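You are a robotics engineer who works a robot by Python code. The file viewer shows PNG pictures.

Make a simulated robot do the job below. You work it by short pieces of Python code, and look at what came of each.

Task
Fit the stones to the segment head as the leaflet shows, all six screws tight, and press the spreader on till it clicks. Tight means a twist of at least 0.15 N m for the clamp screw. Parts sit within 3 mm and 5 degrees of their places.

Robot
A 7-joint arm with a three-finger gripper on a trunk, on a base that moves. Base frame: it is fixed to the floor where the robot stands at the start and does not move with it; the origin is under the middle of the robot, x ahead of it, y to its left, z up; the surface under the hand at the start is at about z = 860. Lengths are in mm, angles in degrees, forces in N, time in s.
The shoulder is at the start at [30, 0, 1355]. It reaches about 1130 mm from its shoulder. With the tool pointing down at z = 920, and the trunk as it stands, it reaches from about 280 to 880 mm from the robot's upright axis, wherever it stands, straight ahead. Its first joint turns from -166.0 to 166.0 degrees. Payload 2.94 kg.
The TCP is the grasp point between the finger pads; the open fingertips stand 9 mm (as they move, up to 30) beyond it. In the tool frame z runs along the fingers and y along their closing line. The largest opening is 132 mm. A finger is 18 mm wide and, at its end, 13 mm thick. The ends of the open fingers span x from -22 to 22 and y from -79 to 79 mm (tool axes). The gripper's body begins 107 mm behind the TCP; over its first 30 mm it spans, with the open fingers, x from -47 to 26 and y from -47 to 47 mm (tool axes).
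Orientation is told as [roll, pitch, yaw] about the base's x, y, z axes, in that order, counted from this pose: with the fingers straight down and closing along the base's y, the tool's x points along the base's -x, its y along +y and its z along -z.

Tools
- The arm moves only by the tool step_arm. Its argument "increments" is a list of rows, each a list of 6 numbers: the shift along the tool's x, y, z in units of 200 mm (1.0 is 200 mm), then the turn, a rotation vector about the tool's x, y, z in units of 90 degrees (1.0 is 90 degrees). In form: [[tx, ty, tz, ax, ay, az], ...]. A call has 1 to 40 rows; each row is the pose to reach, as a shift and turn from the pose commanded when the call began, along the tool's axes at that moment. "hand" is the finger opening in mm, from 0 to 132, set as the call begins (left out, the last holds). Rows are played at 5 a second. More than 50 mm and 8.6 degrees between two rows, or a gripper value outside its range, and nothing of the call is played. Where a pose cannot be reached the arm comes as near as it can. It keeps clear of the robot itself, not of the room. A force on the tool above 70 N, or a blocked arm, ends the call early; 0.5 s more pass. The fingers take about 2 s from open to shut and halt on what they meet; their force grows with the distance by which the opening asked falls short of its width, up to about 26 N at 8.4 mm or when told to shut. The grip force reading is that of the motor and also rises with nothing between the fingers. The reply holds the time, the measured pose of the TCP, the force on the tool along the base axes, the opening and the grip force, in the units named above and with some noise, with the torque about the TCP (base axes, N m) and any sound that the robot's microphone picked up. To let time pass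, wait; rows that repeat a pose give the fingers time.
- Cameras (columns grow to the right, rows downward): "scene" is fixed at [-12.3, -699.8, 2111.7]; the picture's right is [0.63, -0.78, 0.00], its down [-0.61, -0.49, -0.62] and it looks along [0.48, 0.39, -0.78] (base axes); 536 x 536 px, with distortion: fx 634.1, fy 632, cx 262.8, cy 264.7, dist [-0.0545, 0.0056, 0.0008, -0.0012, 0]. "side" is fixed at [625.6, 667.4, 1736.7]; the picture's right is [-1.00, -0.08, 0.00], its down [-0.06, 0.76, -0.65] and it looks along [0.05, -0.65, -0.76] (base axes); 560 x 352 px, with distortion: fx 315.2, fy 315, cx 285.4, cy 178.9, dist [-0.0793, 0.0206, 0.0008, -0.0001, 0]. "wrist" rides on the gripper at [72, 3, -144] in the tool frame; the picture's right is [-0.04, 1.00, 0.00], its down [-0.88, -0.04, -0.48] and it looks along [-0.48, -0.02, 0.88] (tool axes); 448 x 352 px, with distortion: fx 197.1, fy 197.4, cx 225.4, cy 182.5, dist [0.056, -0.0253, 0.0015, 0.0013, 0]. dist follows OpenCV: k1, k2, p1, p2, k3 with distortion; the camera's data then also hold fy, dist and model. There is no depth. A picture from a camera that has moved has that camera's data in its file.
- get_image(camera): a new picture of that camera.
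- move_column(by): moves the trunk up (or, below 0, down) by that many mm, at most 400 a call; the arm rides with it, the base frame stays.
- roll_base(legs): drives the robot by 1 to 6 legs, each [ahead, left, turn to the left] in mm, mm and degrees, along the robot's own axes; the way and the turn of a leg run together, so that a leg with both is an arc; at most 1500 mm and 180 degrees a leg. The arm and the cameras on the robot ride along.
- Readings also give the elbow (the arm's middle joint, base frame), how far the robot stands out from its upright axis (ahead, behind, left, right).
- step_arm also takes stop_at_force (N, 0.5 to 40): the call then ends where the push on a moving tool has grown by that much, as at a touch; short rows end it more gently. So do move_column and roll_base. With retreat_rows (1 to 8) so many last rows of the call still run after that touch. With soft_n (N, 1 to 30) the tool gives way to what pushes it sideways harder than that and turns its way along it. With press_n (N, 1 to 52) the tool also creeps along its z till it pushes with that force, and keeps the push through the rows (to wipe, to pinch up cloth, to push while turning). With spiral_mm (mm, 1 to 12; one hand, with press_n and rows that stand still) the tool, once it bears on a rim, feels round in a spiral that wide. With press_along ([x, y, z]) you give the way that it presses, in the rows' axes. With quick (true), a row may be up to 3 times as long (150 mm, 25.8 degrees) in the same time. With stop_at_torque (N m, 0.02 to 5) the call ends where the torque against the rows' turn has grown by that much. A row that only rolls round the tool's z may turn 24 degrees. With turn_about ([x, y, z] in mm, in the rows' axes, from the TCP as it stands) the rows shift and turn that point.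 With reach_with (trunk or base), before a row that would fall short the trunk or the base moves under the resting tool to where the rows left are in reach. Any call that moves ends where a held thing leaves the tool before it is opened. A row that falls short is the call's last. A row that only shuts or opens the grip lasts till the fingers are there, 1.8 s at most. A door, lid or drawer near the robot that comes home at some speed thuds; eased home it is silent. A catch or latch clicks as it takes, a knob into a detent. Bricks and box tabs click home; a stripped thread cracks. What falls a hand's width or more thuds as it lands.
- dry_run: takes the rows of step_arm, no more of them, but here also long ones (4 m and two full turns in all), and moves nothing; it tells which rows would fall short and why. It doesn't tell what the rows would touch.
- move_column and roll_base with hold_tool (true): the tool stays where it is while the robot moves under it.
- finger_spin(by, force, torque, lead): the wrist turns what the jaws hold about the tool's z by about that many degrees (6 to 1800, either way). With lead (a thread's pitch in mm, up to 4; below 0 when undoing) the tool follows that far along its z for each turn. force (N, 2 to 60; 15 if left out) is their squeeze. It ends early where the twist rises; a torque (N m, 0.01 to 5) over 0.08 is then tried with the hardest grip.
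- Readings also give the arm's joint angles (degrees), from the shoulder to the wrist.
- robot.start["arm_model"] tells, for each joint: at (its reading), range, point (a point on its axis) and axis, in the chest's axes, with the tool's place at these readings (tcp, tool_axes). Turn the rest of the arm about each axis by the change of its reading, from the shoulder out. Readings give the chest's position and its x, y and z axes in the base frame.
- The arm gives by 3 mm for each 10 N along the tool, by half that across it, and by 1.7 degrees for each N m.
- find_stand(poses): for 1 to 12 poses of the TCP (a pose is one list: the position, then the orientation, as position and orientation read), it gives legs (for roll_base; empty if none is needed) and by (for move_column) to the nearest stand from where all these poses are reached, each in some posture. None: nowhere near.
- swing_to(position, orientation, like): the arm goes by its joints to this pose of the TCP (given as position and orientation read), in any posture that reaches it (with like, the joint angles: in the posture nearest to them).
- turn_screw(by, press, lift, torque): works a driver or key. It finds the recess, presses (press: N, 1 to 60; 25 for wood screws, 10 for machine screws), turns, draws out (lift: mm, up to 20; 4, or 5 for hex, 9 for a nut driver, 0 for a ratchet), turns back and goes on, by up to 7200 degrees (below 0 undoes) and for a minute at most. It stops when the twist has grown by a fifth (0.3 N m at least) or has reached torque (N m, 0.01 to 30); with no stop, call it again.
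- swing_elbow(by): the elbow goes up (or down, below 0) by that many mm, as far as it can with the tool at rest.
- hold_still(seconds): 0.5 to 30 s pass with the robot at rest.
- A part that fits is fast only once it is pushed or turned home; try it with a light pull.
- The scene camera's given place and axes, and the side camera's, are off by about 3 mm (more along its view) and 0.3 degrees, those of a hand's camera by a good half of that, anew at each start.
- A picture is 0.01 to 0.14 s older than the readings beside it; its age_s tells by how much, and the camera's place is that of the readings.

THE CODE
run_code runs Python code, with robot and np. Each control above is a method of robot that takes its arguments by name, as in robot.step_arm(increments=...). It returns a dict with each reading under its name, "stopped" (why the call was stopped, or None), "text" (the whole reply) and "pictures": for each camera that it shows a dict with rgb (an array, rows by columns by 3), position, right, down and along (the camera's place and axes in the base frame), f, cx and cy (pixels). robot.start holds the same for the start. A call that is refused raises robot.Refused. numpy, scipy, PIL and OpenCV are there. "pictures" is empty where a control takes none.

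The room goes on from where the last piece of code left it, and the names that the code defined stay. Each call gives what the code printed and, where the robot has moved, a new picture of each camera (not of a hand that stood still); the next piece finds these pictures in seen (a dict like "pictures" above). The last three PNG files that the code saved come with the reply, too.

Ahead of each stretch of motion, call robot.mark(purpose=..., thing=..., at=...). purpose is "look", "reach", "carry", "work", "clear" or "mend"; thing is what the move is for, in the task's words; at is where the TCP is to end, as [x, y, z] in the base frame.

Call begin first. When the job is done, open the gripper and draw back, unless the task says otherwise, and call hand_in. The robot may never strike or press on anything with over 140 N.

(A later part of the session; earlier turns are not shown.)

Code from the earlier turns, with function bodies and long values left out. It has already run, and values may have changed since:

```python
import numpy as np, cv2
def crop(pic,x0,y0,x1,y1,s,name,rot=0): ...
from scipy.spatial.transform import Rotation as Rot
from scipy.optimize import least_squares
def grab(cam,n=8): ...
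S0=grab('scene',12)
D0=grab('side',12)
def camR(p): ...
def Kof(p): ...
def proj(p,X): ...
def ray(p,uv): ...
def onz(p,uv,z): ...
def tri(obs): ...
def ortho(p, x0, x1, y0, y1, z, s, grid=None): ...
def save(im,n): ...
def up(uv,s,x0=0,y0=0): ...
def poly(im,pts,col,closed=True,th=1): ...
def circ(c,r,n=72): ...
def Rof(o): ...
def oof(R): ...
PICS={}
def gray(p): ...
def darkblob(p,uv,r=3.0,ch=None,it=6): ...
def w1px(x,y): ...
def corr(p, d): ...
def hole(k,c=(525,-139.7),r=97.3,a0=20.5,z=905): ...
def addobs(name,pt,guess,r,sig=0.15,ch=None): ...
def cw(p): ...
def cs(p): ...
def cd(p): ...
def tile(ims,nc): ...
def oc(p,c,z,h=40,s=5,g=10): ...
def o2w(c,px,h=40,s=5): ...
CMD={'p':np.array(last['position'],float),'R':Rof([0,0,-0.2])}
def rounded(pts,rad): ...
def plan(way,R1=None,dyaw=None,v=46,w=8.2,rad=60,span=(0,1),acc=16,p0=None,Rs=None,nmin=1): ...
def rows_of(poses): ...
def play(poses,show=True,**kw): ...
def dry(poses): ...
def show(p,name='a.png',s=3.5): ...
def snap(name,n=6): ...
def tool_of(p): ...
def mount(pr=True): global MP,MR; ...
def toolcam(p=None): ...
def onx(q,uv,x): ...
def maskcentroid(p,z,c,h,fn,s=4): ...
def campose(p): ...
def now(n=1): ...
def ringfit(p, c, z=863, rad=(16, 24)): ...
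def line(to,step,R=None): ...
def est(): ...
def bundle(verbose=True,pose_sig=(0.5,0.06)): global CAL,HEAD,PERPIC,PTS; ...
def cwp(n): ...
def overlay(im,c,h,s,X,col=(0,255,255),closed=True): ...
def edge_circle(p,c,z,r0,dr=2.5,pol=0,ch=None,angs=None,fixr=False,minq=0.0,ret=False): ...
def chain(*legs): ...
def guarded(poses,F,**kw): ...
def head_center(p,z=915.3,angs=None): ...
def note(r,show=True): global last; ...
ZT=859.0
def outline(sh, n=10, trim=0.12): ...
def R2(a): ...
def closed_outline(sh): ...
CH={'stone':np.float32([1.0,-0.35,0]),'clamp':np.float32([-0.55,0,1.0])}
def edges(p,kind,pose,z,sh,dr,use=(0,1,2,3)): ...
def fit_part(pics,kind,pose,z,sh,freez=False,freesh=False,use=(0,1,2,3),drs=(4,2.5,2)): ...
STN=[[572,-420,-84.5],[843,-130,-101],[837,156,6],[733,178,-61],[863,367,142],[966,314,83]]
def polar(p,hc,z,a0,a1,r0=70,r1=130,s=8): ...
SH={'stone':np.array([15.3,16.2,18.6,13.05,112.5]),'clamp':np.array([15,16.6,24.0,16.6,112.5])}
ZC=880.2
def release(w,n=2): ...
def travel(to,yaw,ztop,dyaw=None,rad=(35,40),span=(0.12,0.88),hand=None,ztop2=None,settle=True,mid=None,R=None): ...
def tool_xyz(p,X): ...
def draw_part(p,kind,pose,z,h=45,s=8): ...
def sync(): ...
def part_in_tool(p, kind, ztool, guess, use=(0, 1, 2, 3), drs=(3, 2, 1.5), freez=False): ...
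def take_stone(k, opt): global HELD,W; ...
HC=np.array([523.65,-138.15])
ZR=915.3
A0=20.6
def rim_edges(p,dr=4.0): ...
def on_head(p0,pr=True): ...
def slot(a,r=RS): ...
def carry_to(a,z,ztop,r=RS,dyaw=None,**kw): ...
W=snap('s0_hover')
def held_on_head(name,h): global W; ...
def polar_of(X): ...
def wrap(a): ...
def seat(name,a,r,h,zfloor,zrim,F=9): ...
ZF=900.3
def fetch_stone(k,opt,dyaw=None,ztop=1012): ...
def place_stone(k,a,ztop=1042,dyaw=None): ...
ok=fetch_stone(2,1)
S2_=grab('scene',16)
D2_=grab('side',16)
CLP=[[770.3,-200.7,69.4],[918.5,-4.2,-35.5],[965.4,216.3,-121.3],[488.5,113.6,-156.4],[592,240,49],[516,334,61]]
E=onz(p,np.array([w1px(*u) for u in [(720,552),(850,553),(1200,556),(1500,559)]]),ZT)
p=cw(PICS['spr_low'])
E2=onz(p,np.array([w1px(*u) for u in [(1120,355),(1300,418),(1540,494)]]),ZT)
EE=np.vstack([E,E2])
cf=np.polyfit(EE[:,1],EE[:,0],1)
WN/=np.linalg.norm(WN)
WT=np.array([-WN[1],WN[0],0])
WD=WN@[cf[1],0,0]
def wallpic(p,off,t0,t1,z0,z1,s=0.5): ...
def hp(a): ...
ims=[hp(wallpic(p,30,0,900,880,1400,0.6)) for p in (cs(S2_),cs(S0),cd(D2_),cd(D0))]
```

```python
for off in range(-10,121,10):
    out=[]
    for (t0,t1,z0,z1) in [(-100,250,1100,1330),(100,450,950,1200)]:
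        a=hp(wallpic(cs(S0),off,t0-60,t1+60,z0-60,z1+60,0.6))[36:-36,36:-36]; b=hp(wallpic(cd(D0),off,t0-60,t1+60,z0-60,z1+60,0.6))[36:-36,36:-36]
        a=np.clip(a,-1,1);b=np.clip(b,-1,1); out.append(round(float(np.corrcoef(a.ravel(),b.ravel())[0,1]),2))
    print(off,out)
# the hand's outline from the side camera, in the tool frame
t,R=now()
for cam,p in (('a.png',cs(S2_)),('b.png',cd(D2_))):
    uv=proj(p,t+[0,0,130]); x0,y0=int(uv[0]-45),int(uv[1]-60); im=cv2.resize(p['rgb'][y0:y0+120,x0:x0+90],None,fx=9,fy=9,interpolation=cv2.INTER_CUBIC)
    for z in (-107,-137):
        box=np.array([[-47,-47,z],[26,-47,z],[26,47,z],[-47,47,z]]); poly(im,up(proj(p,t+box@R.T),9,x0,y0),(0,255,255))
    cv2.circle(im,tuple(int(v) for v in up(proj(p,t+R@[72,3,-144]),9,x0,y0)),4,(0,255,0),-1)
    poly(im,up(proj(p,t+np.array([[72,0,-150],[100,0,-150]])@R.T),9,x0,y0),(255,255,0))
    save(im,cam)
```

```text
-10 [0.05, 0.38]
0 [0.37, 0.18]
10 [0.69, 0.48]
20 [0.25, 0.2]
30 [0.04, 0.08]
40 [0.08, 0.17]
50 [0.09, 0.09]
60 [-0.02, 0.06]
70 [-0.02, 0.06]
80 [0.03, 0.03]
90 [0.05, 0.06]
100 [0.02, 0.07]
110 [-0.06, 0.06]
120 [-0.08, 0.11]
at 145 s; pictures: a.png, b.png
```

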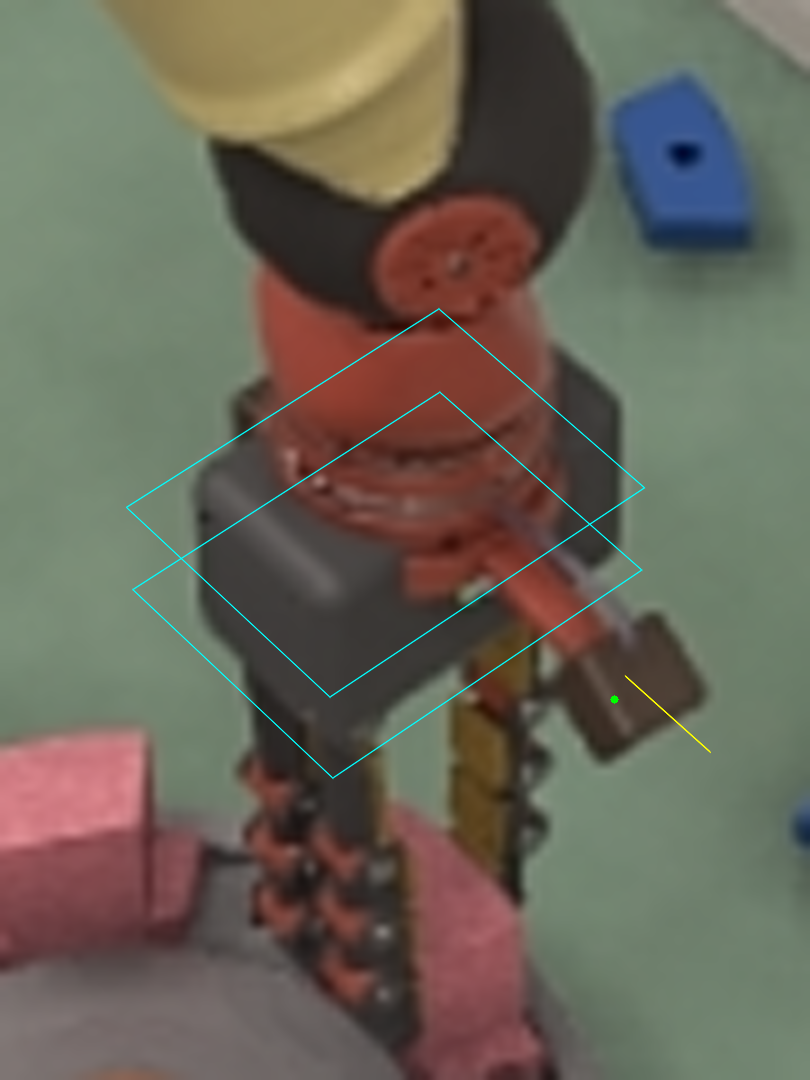

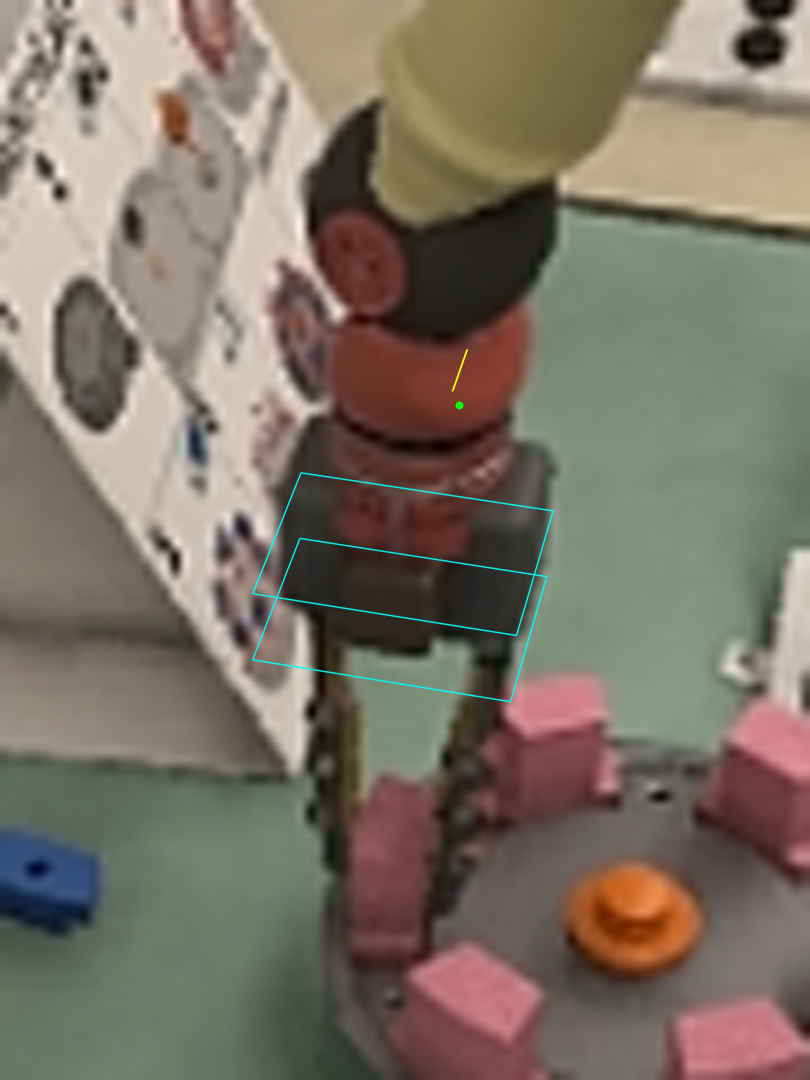

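```python
CLP=[[770.8,-200.6,69.2],[918.6,-4.2,-35.2],[965.8,215.8,-121.2],[488.6,113.6,-156.4],[592.6,240.6,44.9],[517.5,334.4,62.8]]
RC=95.5
def take_clamp(k,opt):
    global W,HELD
    W=snap(f'c{k}_above'); o=fit_part([cw(W)],'clamp',CLP[k],ZC,SH['clamp'],drs=(6,3,2)); t,R=campose(W); print('seen',o,t.round(1))
    assert min(o[3])>=5 and o[4]<0.25
    ph=o[0][2]; c=o[0][:2]+R2(ph)@[0.8,0]+R2(oof(R)[2])@[0,0.6]; d=c-t[:2]; dy=wrap(ph+90*opt-oof(R)[2])
    assert np.linalg.norm(d)<9 and abs(dy)<6
    x,y=CMD['p'][:2]+d; zg=897.0+CMD['p'][2]-est()[2]; Rg=Rot.from_euler('z',dy,degrees=True).as_matrix()@CMD['R']
    ps=plan([[x,y,CMD['p'][2]-9],[x,y,zg]],Rg,v=5,acc=3,rad=4,span=(0,0.4))
    r=guarded(ps,6)
    if r['stopped']: return False
    W=snap(f'c{k}_low',3); o,q=part_in_tool(W,'clamp',est()[2]-ZC,[0,0,-90*opt],drs=(4,2,1.5)); print('low',o)
    if min(o[3])<5 or np.linalg.norm(o[0][:2])>4: return False
    r=play([(CMD['p'].copy(),CMD['R'])]*3,hand=22)
    W=snap(f'c{k}_grip'); zt=est()[2]-ZC; o,q=part_in_tool(W,'clamp',zt,[0,0,-90*opt]); print('held',o,'ztool',round(zt,2),part_in_tool(W,'clamp',zt,o[0],freez=True)[0])
    HELD={'kind':'clamp','zt':zt,'pose':o[0],'opt':opt}
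    save(draw_part(q,'clamp',o[0],-zt),'b.png')
    return 28<r['gripper_width']<34
def fetch_clamp(k,opt,thing='clamp',dyaw=None,ztop=1020,w=50):
    robot.mark(purpose='clear',thing=thing,at=[float(v) for v in CMD['p']])
    z=est()[2]; play([(np.r_[CMD['p'][:2],max(CMD['p'][2],z-1)],CMD['R'])]*2,hand=w); sync()
    robot.mark(purpose='reach',thing='clamp',at=[CLP[k][0],CLP[k][1],897])
    yaw=CLP[k][2]+90*opt
    if dyaw is not None: dyaw=wrap(yaw-oof(CMD['R'])[2]-dyaw)+dyaw
    c=CMD['p']; v=np.array(CLP[k][:2])-c[:2]; L=np.linalg.norm(v); v/=L
    # stay high till the head is behind
    s=np.arange(0,L,5); inside=[x for x in s if np.linalg.norm(c[:2]+v*x-HC)<165]; so=max(max(inside),70)
    mid=[*(c[:2]+v*so),ztop] if so<L-110 else None
    travel([CLP[k][0],CLP[k][1],925],yaw,ztop,ztop2=975 if mid else 1000,dyaw=dyaw,rad=(22,38),mid=mid,span=(0.17,0.88))
    return take_clamp(k,opt)
ok=fetch_clamp(3,-1,thing='stone',ztop=1022); print(ok); show(PICS['c3_above'])
```

```text
t 146.2 pos [619.4, -152.6, 967.1] ori [0.1, 0.1, 79.9] F [-0.1, 0.5, 0.0] mF [-0.31, 0.07, -0.09] T [-0.03, 0.01, 0.03] w 50.1 g 0.1 stop   
t 149.5 pos [488.4, 115.6, 925.1] ori [0.4, 0.0, 113.7] F [-0.9, -0.8, 0.6] mF None T [0.0, 0.02, -0.01] w 50.1 g 0.1 stop   
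seen (array([ 488.87,  112.37, -156.44]), 880.2, array([ 15. ,  16.6,  24. ,  16.6, 112.5]), [8, 10, 10, 0], 0.1) [487.6 114.3 926.2]
Traceback (most recent call last):
  File "code46", line 33, in <module>
    ok=fetch_clamp(3,-1,thing='stone',ztop=1022); print(ok); show(PICS['c3_above'])
  File "code46", line 32, in fetch_clamp
    return take_clamp(k,opt)
  File "code46", line 7, in take_clamp
    assert min(o[3])>=5 and o[4]<0.25
           ^^^^^^^^^^^^^^^^^^^^^^^^^^
AssertionError
at 149 s; pictures: scene, wrist, side
```

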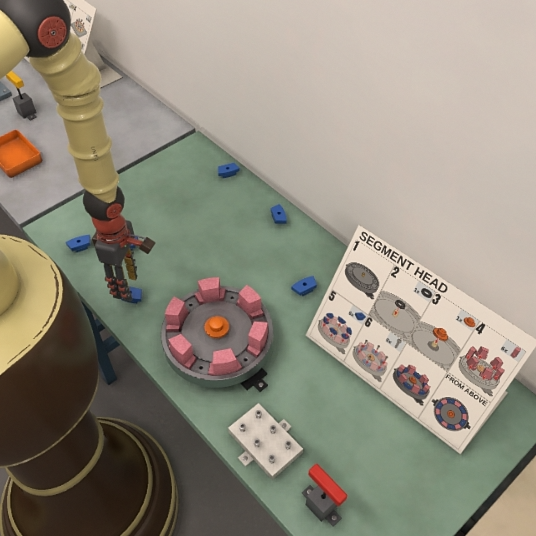

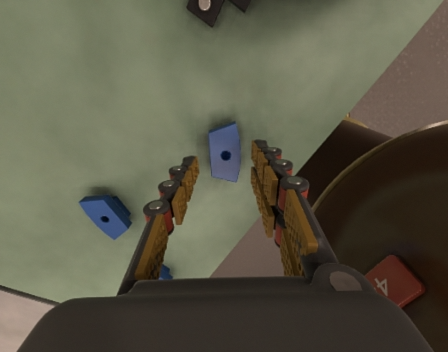

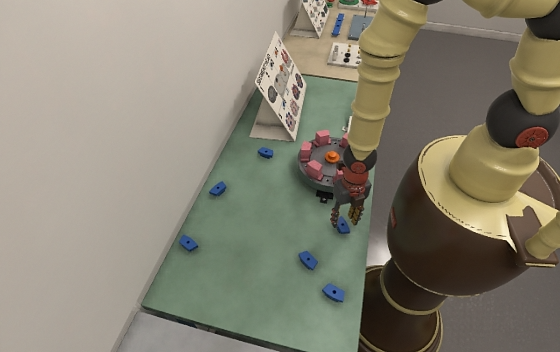

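```python
import inspect
CH['clamp']=np.float32([-0.45,-0.3,1.0])
def edges(p,kind,pose,z,sh,dr,use=(0,1,2,3)):
    f=p['f32']; g=np.ascontiguousarray(f@CH[kind]); P,N,I=outline(sh); Rm=R2(pose[2]); E=[];idx=[];Q=[]
    for j,(pp,nn) in enumerate(zip(P,N)):
        if I[j] not in use: continue
        s=np.arange(-dr,dr,0.05); X=(pp+s[:,None]*nn)@Rm.T+pose[:2]; X=np.c_[X,np.full(len(s),z)]
        uv=proj(p,X).astype(np.float32)
        if not np.isfinite(uv).all() or uv.min()<1 or uv[:,0].max()>g.shape[1]-2 or uv[:,1].max()>g.shape[0]-2: continue
        v=cv2.remap(g,uv[None,:,0],uv[None,:,1],cv2.INTER_CUBIC)[0]; c=cv2.remap(f,uv[None,:1,0],uv[None,:1,1],cv2.INTER_LINEAR)[0,0]
        ok=(c[0]>1.4*c[1] and c[2]>0.75*c[1] and c[0]>85) if kind=='stone' else (c[2]>1.08*c[1] and c[2]>1.05*c[0] and c[2]>40)
        if not ok: continue
        d=-np.gradient(cv2.GaussianBlur(v[:,None],(1,41),7)[:,0]); i=np.argmax(d)
        if 2<i<len(s)-3 and d[i]>0.1:
            w=np.clip(d-0.5*d[i],0,None); lo=i;hi=i
            while lo>0 and w[lo]>0: lo-=1
            while hi<len(s)-1 and w[hi]>0: hi+=1
            k=(w[lo:hi+1]*np.arange(lo,hi+1)).sum()/w[lo:hi+1].sum()
            E.append(proj(p,np.r_[(pp+(s[0]+0.05*k)*nn)@Rm.T+pose[:2],z])); idx.append(j); Q.append(d[i]*20)
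    return np.array(E),np.array(idx,int),np.array(Q)
ok=take_clamp(3,-1); print(ok); show(W)
```

```text
seen (array([ 489.05,  112.04, -156.43]), 880.2, array([ 15. ,  16.6,  24. ,  16.6, 112.5]), [10, 14, 10, 10], 0.04) [487.6 114.3 926.2]
t 152.1 pos [487.1, 111.6, 897.4] ori [0.3, 0.0, 113.7] F [0.2, 0.3, -0.5] mF None T [0.0, -0.01, 0.0] w 50.1 g 0.1 stop   
low (array([-0.18, -1.86, 89.98]), np.float64(-16.77), array([ 15. ,  16.6,  24. ,  16.6, 112.5]), [10, 14, 10, 10], 0.15)
t 153.7 pos [487.3, 111.1, 897.1] ori [0.4, 0.0, 113.7] F [0.8, 0.5, 1.3] mF [0.16, 0.03, -0.05] T [-0.01, -0.02, 0.01] w 31.6 g 23.8 stop   
held (array([ 1.45, -1.15, 90.  ]), np.float64(-16.62), array([ 15. ,  16.6,  24. ,  16.6, 112.5]), [10, 14, 10, 10], 0.11) ztool 16.62 (array([ 1.49, -1.23, 89.7 ]), np.float64(-16.59), array([ 15. ,  16.6,  24. ,  16.6, 112.5]), [10, 14, 10, 10], 0.08)
True
at 154 s; pictures: scene, wrist, side, b.png, a.png
```

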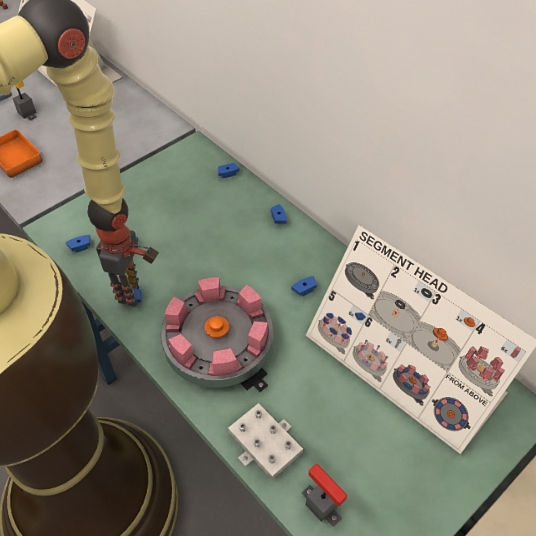

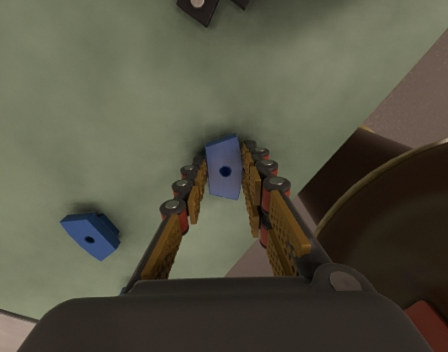

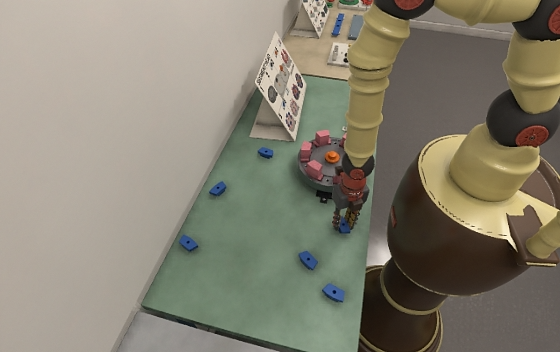

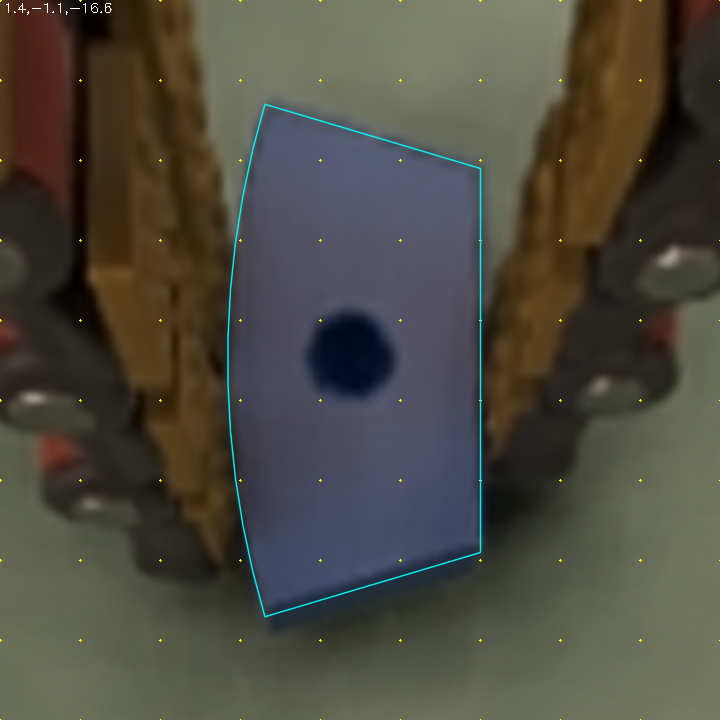

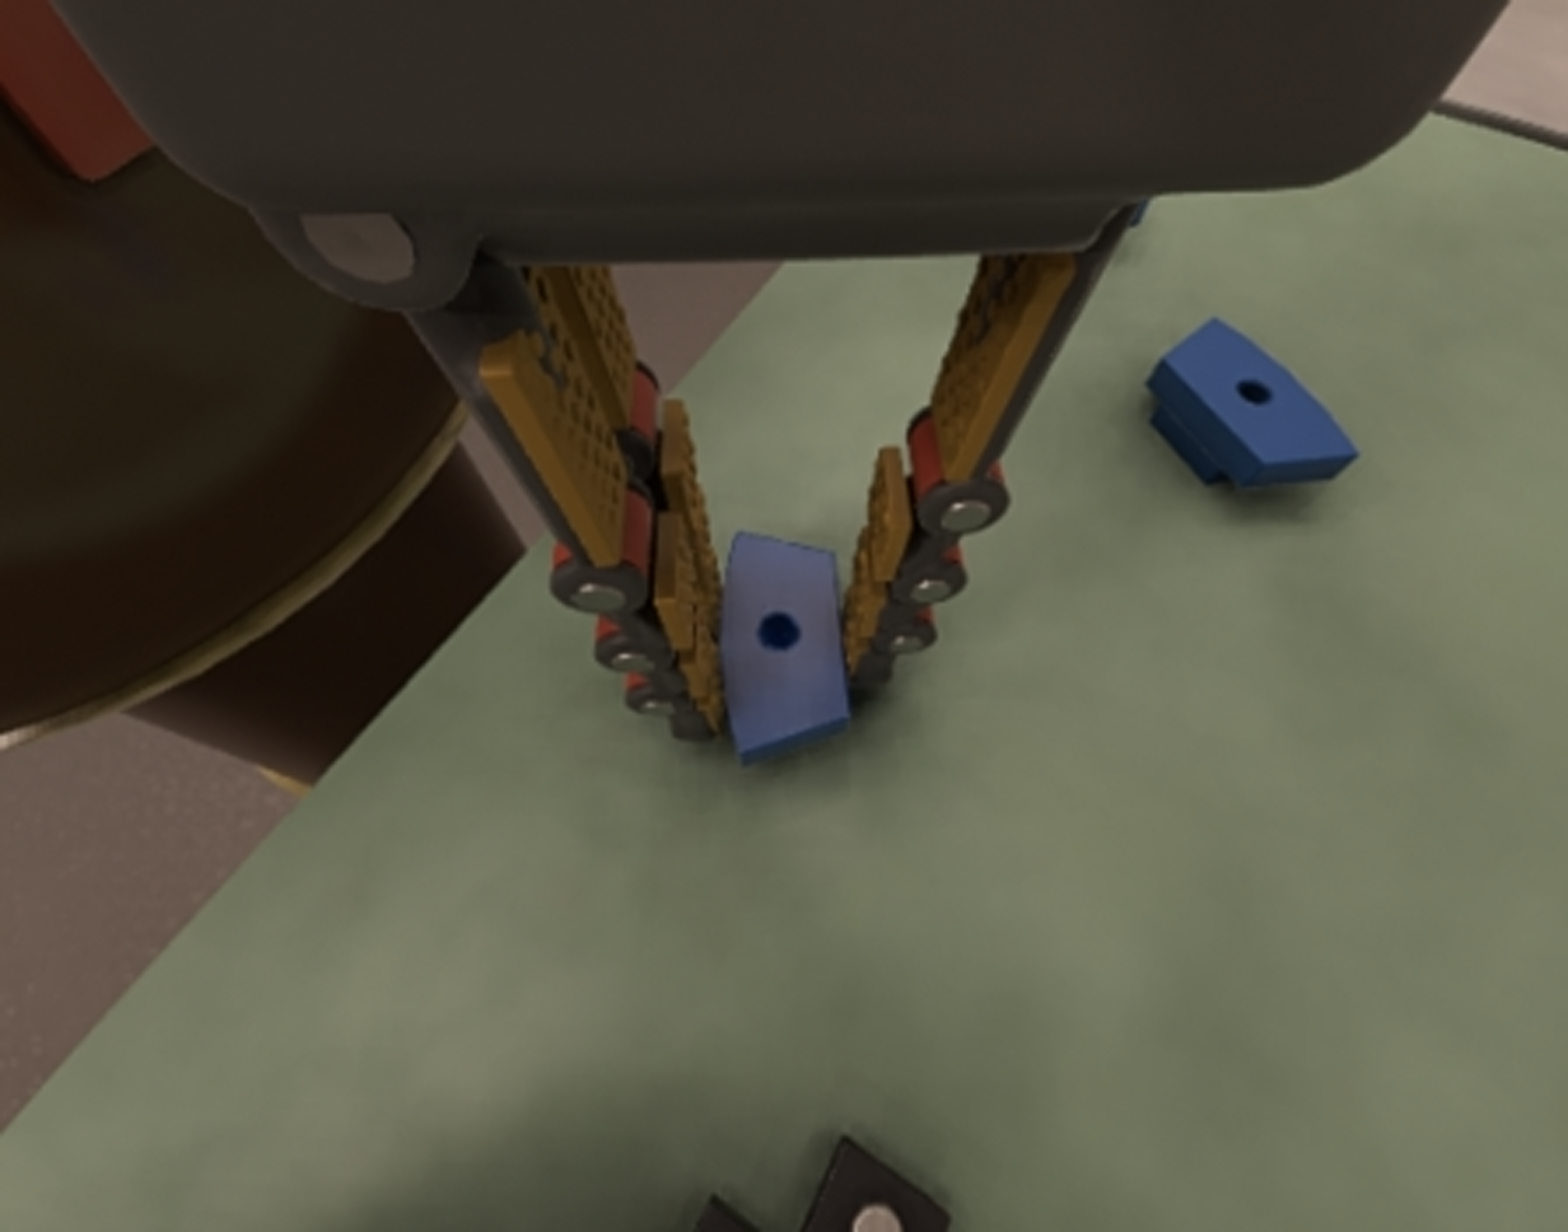

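```python
HCL=21.2
def clamp_hover(a,ztop=None,rh=RC+21,dyaw=None):
    hp=HELD['pose']; yaw=a-hp[2]; off=R2(yaw)@hp[:2]; z=922.5+HCL+HELD['zt']
    robot.mark(purpose='carry',thing='clamp',at=[*slot(a,RC),z-11])
    sync(); c=CMD['p']
    if dyaw is not None: dyaw=wrap(yaw-oof(CMD['R'])[2]-dyaw)+dyaw
    if ztop is None:
        way=[[c[0],c[1],950],[*(slot(a,rh+55)-off),z+10],[*(slot(a,rh)-off),z]]; rad=[40,45]; span=(0.1,0.72)
    else:
        e=slot(a,rh)-off; e2=slot(a,rh+6)-off; v=e2-c[:2]; L=np.linalg.norm(v); v/=L
        si=min([x for x in np.arange(0,L,5) if np.linalg.norm(c[:2]+v*x-HC)<185])
        way=[[c[0],c[1],965]]+([[*(c[:2]+v*si),ztop]] if si>100 and si<L-50 else [])+[[*e2,ztop],[*e,z]]
        if len(way)==3: way[0][2]=ztop
        rad=[45,60,16] if len(way)==4 else [45,16]; Lt=L+(ztop-c[2])*0.7+ztop-z; span=(0.08,min(0.85,1-(ztop-z+25)/Lt))
    ps=plan(way,Rof([0,0,yaw]),dyaw=dyaw,rad=rad,span=span); ps.append(ps[-1])
    t=dry(ps); assert 'every row is in reach' in t,t
    return play(ps)
def stones_seen(q):
    for j in range(6):
        a=A0+30+60*j
        try:
            o=fit_part([q],'stone',[*slot(a),a],ZF+62,SH['stone'],drs=(3,2))
            if sum(np.array(o[3])>=4)>=3: print('  stone',round(wrap(a),1),np.round(polar_of(o[0]),2),round(wrap(o[0][2]),1),o[3:])
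        except Exception as e: pass
aC=A0+120
clamp_hover(aC)
X,ph,o=held_on_head('c3_hover',HCL); print(X.round(2),np.round(polar_of(X),2),round(ph,2)); show(W)
stones_seen(on_head(W,False)[0])
```

```text
t 157.2 pos [431.6, -66.9, 958.7] ori [0.2, -0.1, 50.8] F [1.3, -0.6, -2.3] mF None T [-0.01, -0.02, -0.04] w 31.6 g 24.1 stop   
on_head shift [-1.39  1.28  0.12] n 36 res 0.19 tcp [431.19 -65.49 960.29] read [431.6 -66.9 958.7] ori [ 0.18 -0.19 50.72]
in tool (array([ 1.15, -1.25, 89.74]), np.float64(-16.01), array([ 15. ,  16.6,  24. ,  16.6, 112.5]), [10, 14, 10, 10], 0.1)
[432.87 -65.22 923.08] [116.44 141.22] 140.46
  stone 50.6 [97.21 49.79] 50.9 ([10, 12, 7, 10], 0.1)
  stone 110.6 [ 96.86 109.9 ] 109.9 ([3, 14, 5, 6], 0.07)
  stone 170.6 [ 95.91 170.32] 170.4 ([10, 14, 10, 10], 0.06)
  stone -129.4 [  96.52 -128.93] -129.0 ([10, 8, 0, 10], 0.09)
  stone -9.4 [96.95 -9.34] -10.9 ([10, 7, 10, 0], 0.18)
at 157 s; pictures: scene, wrist, side, a.png
```

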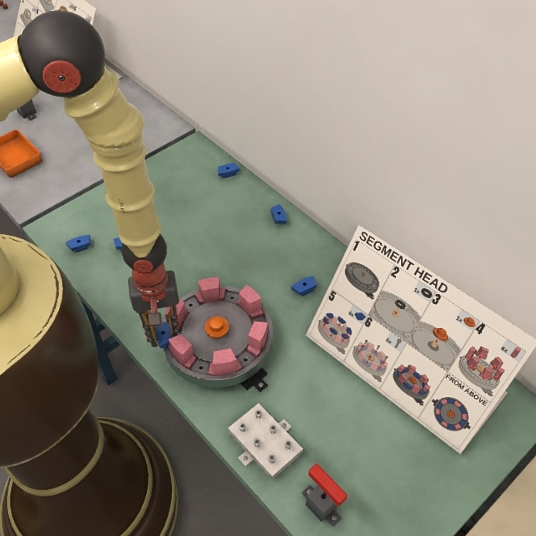

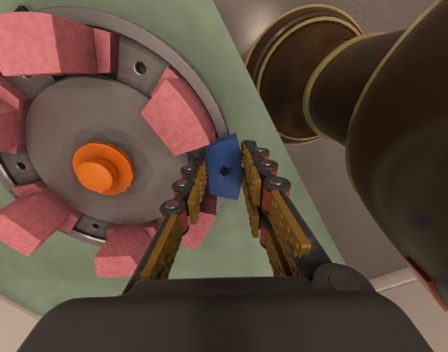

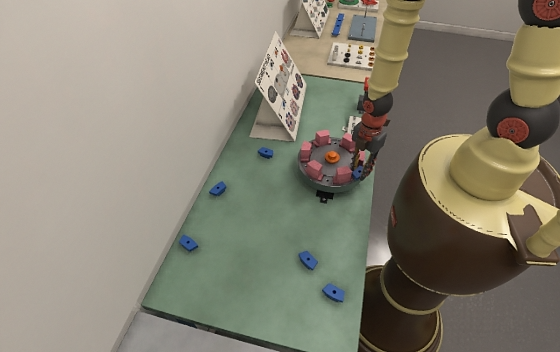

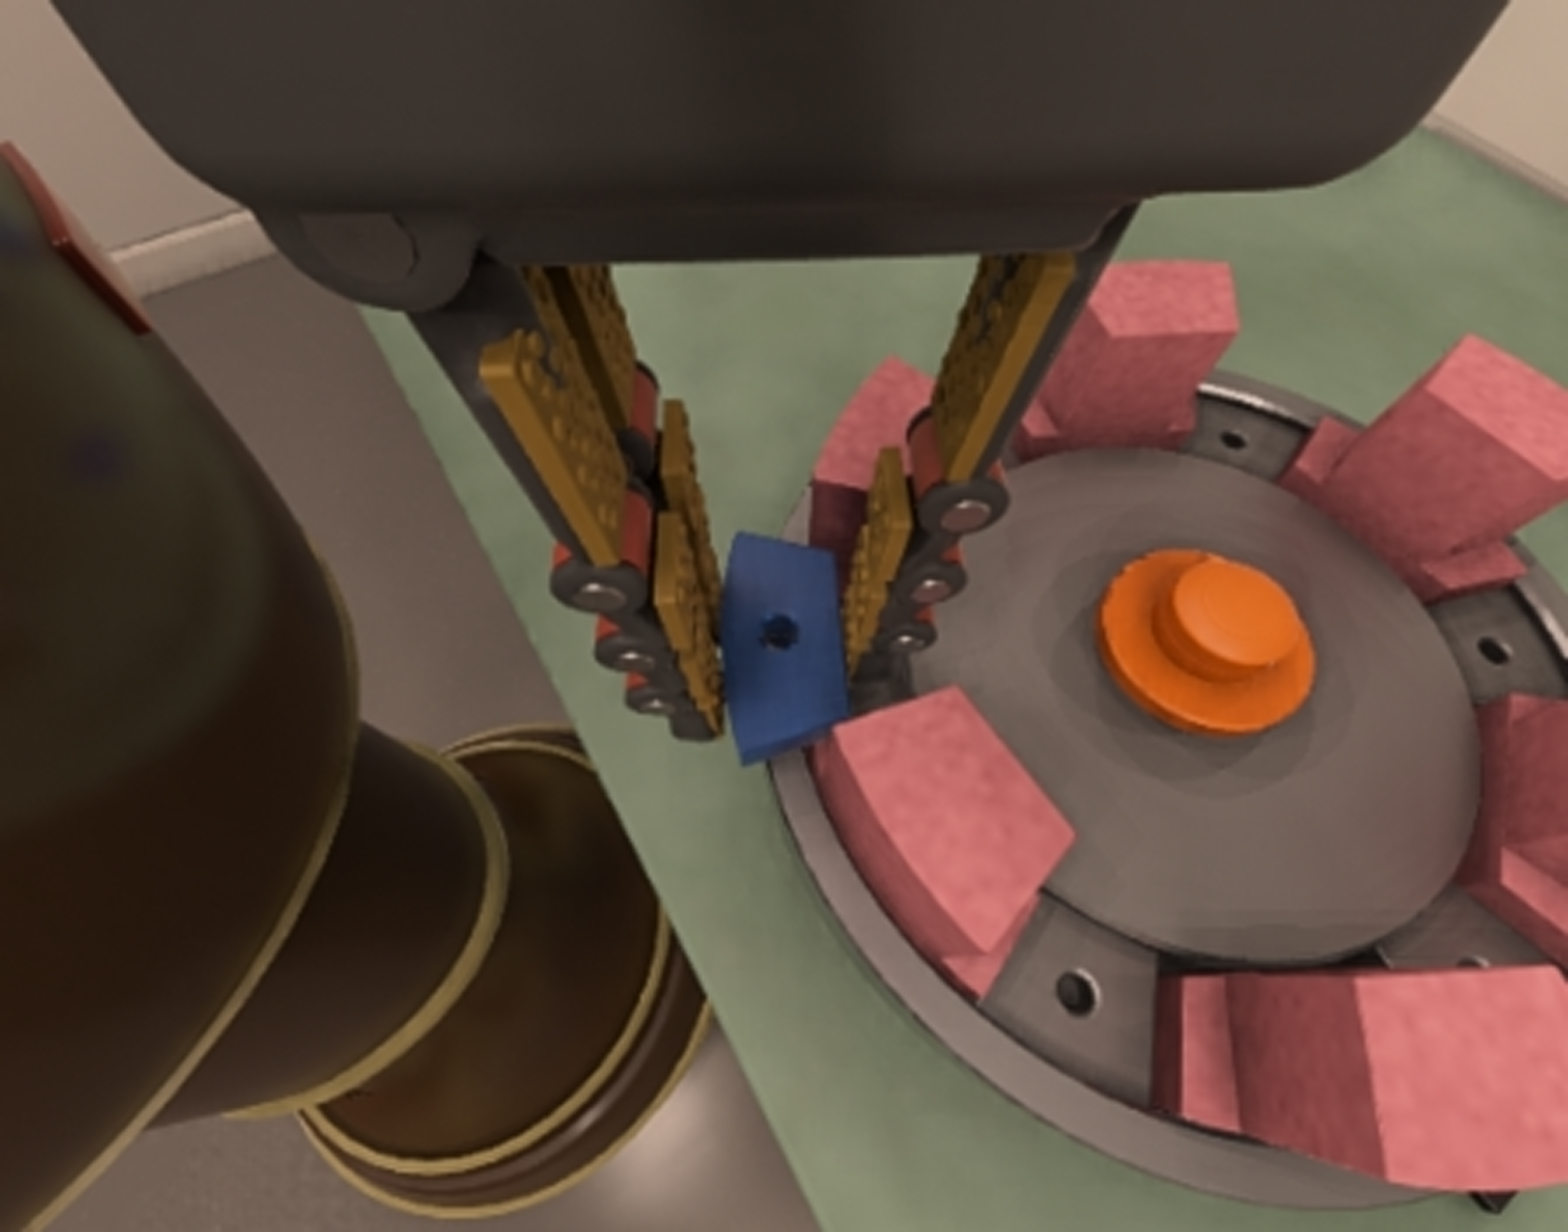

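```python
def circ_edges(p,c,r,z,dr,ch,pol,test,sel=None,step=4):
    f=p['f32']; E=[]; A=[]
    for a in np.radians(np.arange(0,360,step)):
        n=np.array([np.cos(a),np.sin(a)]); v=p['position'][:2]-(c+r*n)
        if sel is not None and not sel(v@n): continue
        s=np.arange(r-dr,r+dr,0.05); X=np.c_[c[0]+s*n[0],c[1]+s*n[1],np.full(len(s),z)]
        uv=proj(p,X).astype(np.float32)
        if uv.min()<1 or uv[:,0].max()>446 or uv[:,1].max()>350: continue
        col=cv2.remap(f,uv[None,:,0],uv[None,:,1],cv2.INTER_CUBIC)[0]
        if not test(col[0],col[-1]): continue
        d=pol*np.gradient(cv2.GaussianBlur((col@np.float32(ch))[:,None],(1,41),7)[:,0]); i=np.argmax(d)
        if 2<i<len(s)-3 and d[i]>0.15: E.append(uv[i])
    return np.array(E,float).reshape(-1,2)
isor=lambda c:c[0]>1.7*c[1] and c[2]<0.55*c[1] and c[0]>110
isgray=lambda c:0.98*c[1]<c[0]<1.3*c[1] and c[2]>0.8*c[1] and c[2]<1.1*c[1] and c[1]>45
good=['s0_hover','s0_seat','s0_seat2','s1_hover','s1_seat','s5_hover','s5_seat','s3_hover','s4_hover']
Q={n:on_head(PICS[n],False)[0] for n in good}
def calib(c,r,z,dr,ch,pol,test,sel,fixc=False):
    x=np.r_[c,r,z]
    for it in range(2):
        ee=[(q,circ_edges(q,x[:2],x[2],x[3],dr,ch,pol,test,sel)) for q in Q.values()]; ee=[(q,E) for q,E in ee if len(E)]
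        s=least_squares(lambda x:np.concatenate([np.linalg.norm(onz(q,E,x[3])[:,:2]-(HC if fixc else x[:2]),axis=1)-x[2] for q,E in ee]),x,loss='cauchy',f_scale=0.3); x=s.x
    print(x.round(2),len(s.fun),np.median(abs(s.fun)).round(2)); return x
FL=lambda i,o:isor(i) and isgray(o)
LM={}
LM['far']=calib(HC,28,930,3,[1,-1,0],-1,FL,lambda d:d<-15)
LM['near']=calib(HC,28,924,3,[1,-1,0],-1,FL,lambda d:d>15)
PL=lambda i,o:isgray(i) and i[1]>70
LM['plate']=calib(HC,79,915.3,2.5,[.33,.33,.33],-1,PL,lambda d:d>-80)
```

```text
[ 523.44 -138.16   27.02  931.62] 432 0.21
[ 523.17 -137.98   26.83  928.05] 315 0.34
[ 523.5  -138.13   78.78  915.56] 238 0.1
at 157 s; pictures: none, as the robot has not moved
```

```python
def on_head(p0,pr=True):
    p=cw(p0); sh=np.zeros(3)
    for dr in (4.0,2.5):
        q=dict(p); q['position']=p['position']+sh
        S=[(rim_edges(q,dr),np.r_[HC,125,ZR],1.0),
           (circ_edges(q,LM['far'][:2],*LM['far'][2:],dr,[1,-1,0],-1,FL,lambda d:d<-15),LM['far'],0.7),
           (circ_edges(q,LM['near'][:2],*LM['near'][2:],dr,[1,-1,0],-1,FL,lambda d:d>15),LM['near'],0.5),
           (circ_edges(q,LM['plate'][:2],*LM['plate'][2:],dr,[.33,.33,.33],-1,PL,lambda d:d>-80,2),LM['plate'],1.0)]
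        S=[(ray(p,E),m,w) for E,m,w in S if len(E)]
        def res(x):
            c=p['position']+x; out=[]
            for d,m,w in S:
                X=c+d*((m[3]-c[2])/d[:,2])[:,None]; out.append(w*(np.linalg.norm(X[:,:2]-m[:2],axis=1)-m[2]))
            return np.r_[np.concatenate(out),0.35*x]
        s=least_squares(res,sh,loss='cauchy',f_scale=0.3); sh=s.x
    q=dict(p); q['position']=p['position']+sh; t,R=campose(p0)
    if pr: print('on_head shift',sh.round(2),'n',[len(a[0]) for a in S],'res',round(float(np.median(abs(s.fun[:-3]))),2),'tcp',(t+sh).round(2),'read',p0['tcp'],'ori',oof(R).round(2))
    return q,t+sh,R
for n in ['s3_seat','s4_seat','s2_hover','s2_seat']:
    q,_,_=on_head(PICS[n]); stones_seen(q)
X,ph,o=held_on_head('c3_hover',HCL); print(X.round(2),np.round(polar_of(X),2),round(ph,2))
q=on_head(W,False)[0]; stones_seen(q)
im=oc(q,HC,911.3,130,5,130)
for k in range(6): overlay(im,HC,130,5,circ([*slot(A0+60*k,97),0],5))
save(im,'a.png')
```

```text
on_head shift [ 0.43 -0.1   0.34] n [80, 47, 20, 44] res 0.15 tcp [ 557.57 -228.2   964.29] read [ 556.8 -227.5  964. ] ori [ 0.07  0.14 19.8 ]
  stone 50.6 [97.27 50.36] 51.0 ([10, 14, 10, 10], 0.17)
  stone -129.4 [  97.02 -129.13] -128.6 ([10, 12, 10, 10], 0.16)
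  stone -69.4 [ 96.41 -69.36] -69.7 ([10, 14, 10, 10], 0.13)
on_head shift [ 0.78 -0.63  1.21] n [104, 48, 21, 36] res 0.15 tcp [489.71 -46.55 964.37] read [488.3 -47.  963.6] ori [ 0.31  0.28 20.26]
  stone 110.6 [ 96.63 110.2 ] 110.5 ([10, 14, 10, 10], 0.21)
  stone 170.6 [ 96.21 170.4 ] 170.6 ([10, 14, 10, 10], 0.06)
on_head shift [ 0.31 -0.88  0.79] n [66, 23, 5, 47] res 0.14 tcp [ 621.81 -152.55  988.59] read [ 622.4 -150.2  989.6] ori [ 0.34 -0.3  79.82]
  stone 110.6 [ 97.53 110.59] 110.6 ([10, 14, 10, 10], 0.2)
  stone -129.4 [  96.86 -129.3 ] -129.1 ([10, 6, 10, 5], 0.04)
  stone -69.4 [ 96.23 -69.22] -71.3 ([10, 14, 10, 10], 0.29)
  stone -9.4 [ 97.96 -11.05] -7.8 ([5, 11, 4, 10], 0.37)
on_head shift [-0.04  1.02  0.69] n [69, 33, 13, 43] res 0.15 tcp [ 619.01 -153.11  966.9 ] read [ 618.7 -152.8  967.2] ori [ 0.51 -0.15 79.87]
  stone 110.6 [ 97.99 110.53] 109.7 ([10, 14, 10, 10], 0.18)
  stone -69.4 [ 96.02 -69.41] -71.8 ([10, 13, 10, 10], 0.35)
  stone -9.4 [96.51 -9.6 ] -10.0 ([4, 14, 10, 10], 0.2)
on_head shift [-1.46  1.34  0.25] n [45, 33, 19, 42] res 0.14 tcp [431.12 -65.43 960.42] read [431.6 -66.9 958.7] ori [ 0.18 -0.19 50.72]
in tool (array([ 1.15, -1.25, 89.74]), np.float64(-16.01), array([ 15. ,  16.6,  24. ,  16.6, 112.5]), [10, 14, 10, 10], 0.1)
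[432.8  -65.16 923.21] [116.54 141.22] 140.46
  stone 50.6 [97.35 49.78] 50.9 ([10, 12, 7, 10], 0.11)
  stone 110.6 [ 96.99 109.86] 109.9 ([3, 14, 5, 6], 0.07)
  stone 170.6 [ 95.95 170.29] 170.4 ([10, 14, 10, 10], 0.07)
  stone -129.4 [  96.54 -128.93] -129.0 ([10, 8, 0, 10], 0.1)
  stone -9.4 [97.07 -9.3 ] -10.9 ([10, 7, 10, 0], 0.17)
at 157 s; pictures: a.png
```

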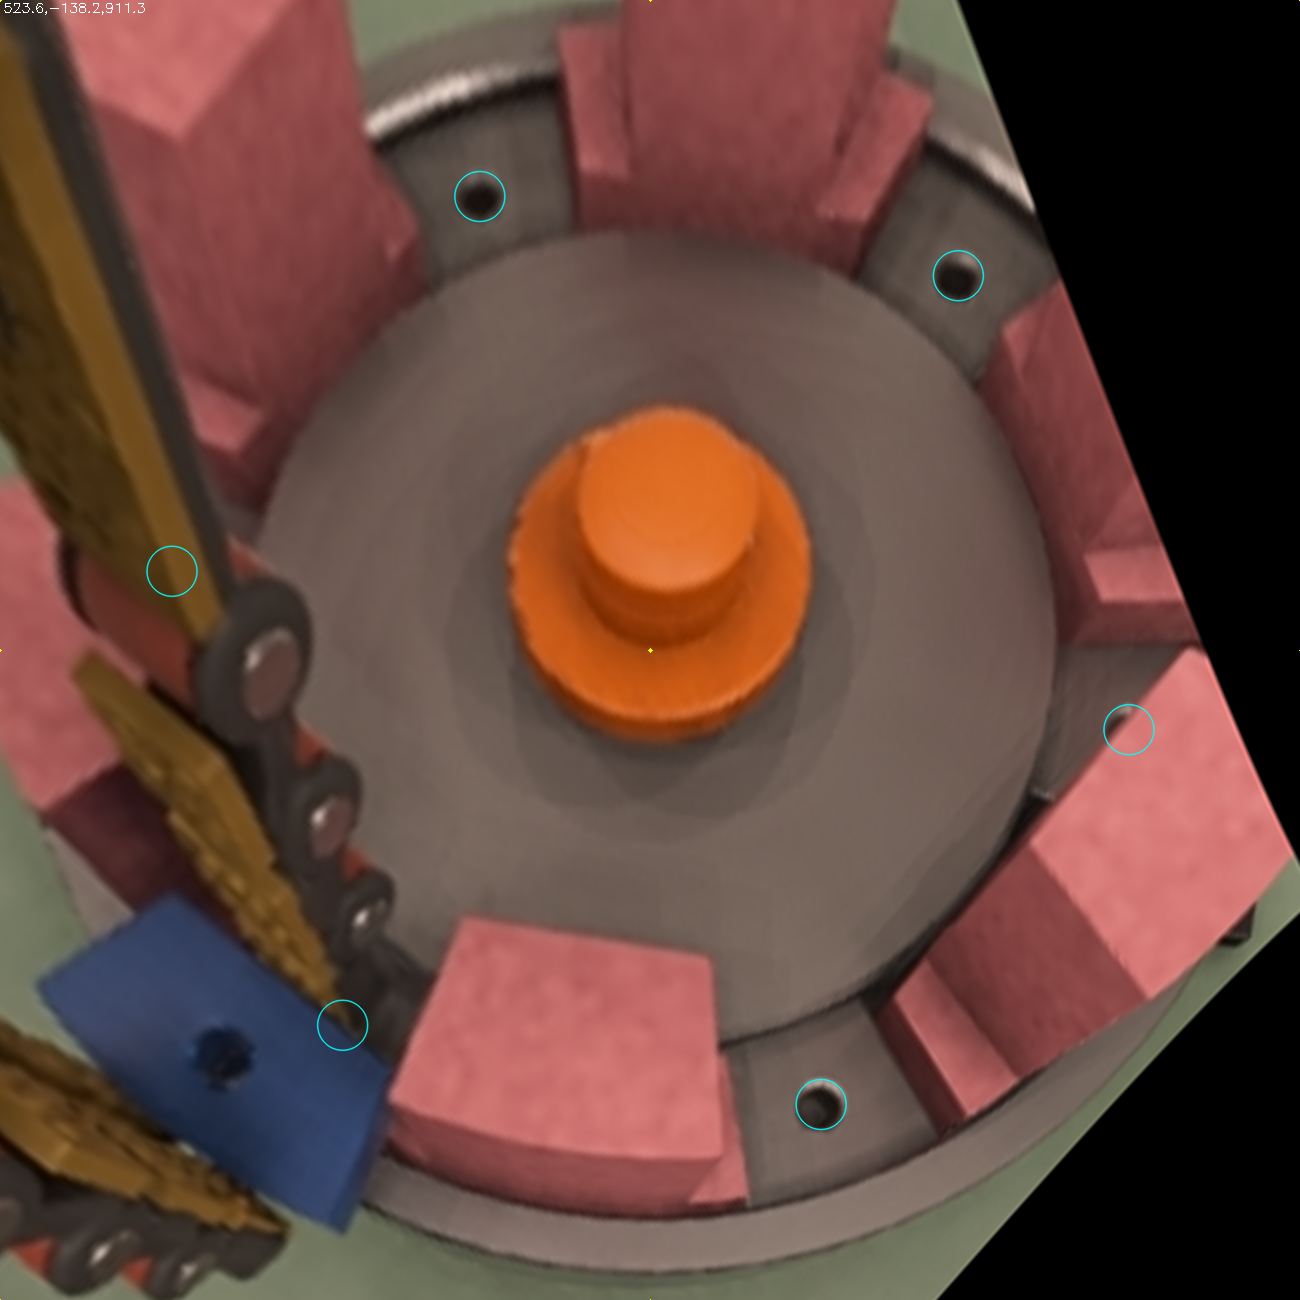

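```python
def guarded2(poses,F,**kw):
    off=CMD['p']-est()
    r=play(poses,stop_at_force=F,**kw)
    if r['stopped']:
        e=est(); P=np.array([p for p,R in poses]); P=np.vstack([P[i]+(P[i+1]-P[i])*t for i in range(len(P)-1) for t in np.linspace(0,1,8)]+[P[-1]])
        i=np.argmin(np.linalg.norm(P-(e+[off[0],off[1],0]),axis=1)); CMD['p']=np.r_[P[i,:2],e[2]]
    return r
def clamp_in(k,a,zb=909.0):
    X,ph,o=held_on_head(f'c{k}_hover',HCL); d=slot(a,RC+2.2)-X[:2]; dy=wrap(a-ph); print('foot',X.round(2),np.round(polar_of(X),2),'dyaw',round(dy,2))
    assert np.linalg.norm(d)<32 and abs(dy)<4 and o[4]<0.25 and min(o[3])>3
    Rg=Rot.from_euler('z',dy,degrees=True).as_matrix()@CMD['R']; c=CMD['p']; z=c[2]+922.5-X[2]
    m=slot(a,polar_of(X)[0]-7)-X[:2]
    ps=plan([[*(c[:2]+m),z],[*(c[:2]+d),z]],Rg,v=4.8,acc=2.5,rad=4,span=(0,0.4)); 
    r=guarded2(ps,6)
    X,ph,o=held_on_head(f'c{k}_mid',HCL); d=slot(a,RC)-X[:2]; dy=wrap(a-ph); print('foot',X.round(2),np.round(polar_of(X),2),'dyaw',round(dy,2))
    if r['stopped'] or np.linalg.norm(d)>5: return None
    x,y=CMD['p'][:2]+d; z0=CMD['p'][2]-X[2]; Rg=Rot.from_euler('z',dy*0.7,degrees=True).as_matrix()@CMD['R']
    ps=[(p,Rg) for p,_ in chain(([x,y,z0+920],2.2),([x,y,z0+zb-3.5],1.7))]
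    r=guarded(ps,9)
    X,ph,o=held_on_head(f'c{k}_seat',0); print('RESULT top',X.round(2),np.round(polar_of(X),2),round(ph,2),a); crop(W,145,85,305,215,8,'a.png',2)
    return X
clamp_in(3,aC)
```

```text
on_head shift [-1.46  1.34  0.25] n [45, 33, 19, 42] res 0.14 tcp [431.12 -65.43 960.42] read [431.6 -66.9 958.7] ori [ 0.18 -0.19 50.72]
in tool (array([ 1.15, -1.25, 89.74]), np.float64(-16.01), array([ 15. ,  16.6,  24. ,  16.6, 112.5]), [10, 14, 10, 10], 0.1)
foot [432.8  -65.16 923.21] [116.54 141.22] dyaw 0.14
t 159.5 pos [445.8, -74.9, 957.4] ori [0.1, 0.0, 50.8] F [-2.0, -0.8, -3.1] mF None T [-0.05, 0.04, 0.0] w 31.6 g 23.6 stop   
on_head shift [ 0.82 -1.16  1.74] n [63, 35, 20, 40] res 0.18 tcp [447.25 -75.51 959.1 ] read [445.8 -74.9 957.4] ori [ 0.2  -0.19 50.73]
in tool (array([ 0.66, -1.32, 89.04]), np.float64(-15.69), array([ 15. ,  16.6,  24. ,  16.6, 112.5]), [10, 14, 0, 10], 0.08)
foot [448.67 -75.67 922.2 ] [ 97.6  140.19] dyaw 0.83
t 161.8 pos [448.9, -78.1, 949.9] ori [0.3, 0.0, 51.2] F [-1.1, -1.4, -1.8] mF None T [-0.07, 0.05, 0.01] w 31.6 g 23.9 stop stopped in row 9: the force on the tool changed by as much a  
on_head shift [0.54 1.62 0.63] n [60, 34, 26, 40] res 0.19 tcp [448.27 -77.02 950.56] read [448.9 -78.1 949.9] ori [ 0.45 -0.09 51.21]
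in tool (array([ 0.47, -1.23, 88.62]), np.float64(-15.48), array([ 15. ,  16.6,  24. ,  16.6, 112.5]), [8, 11, 0, 10], 0.07)
RESULT top [449.45 -77.32 935.08] [ 95.95 140.66] 139.83 140.6
at 162 s; pictures: scene, wrist, side, a.png
```

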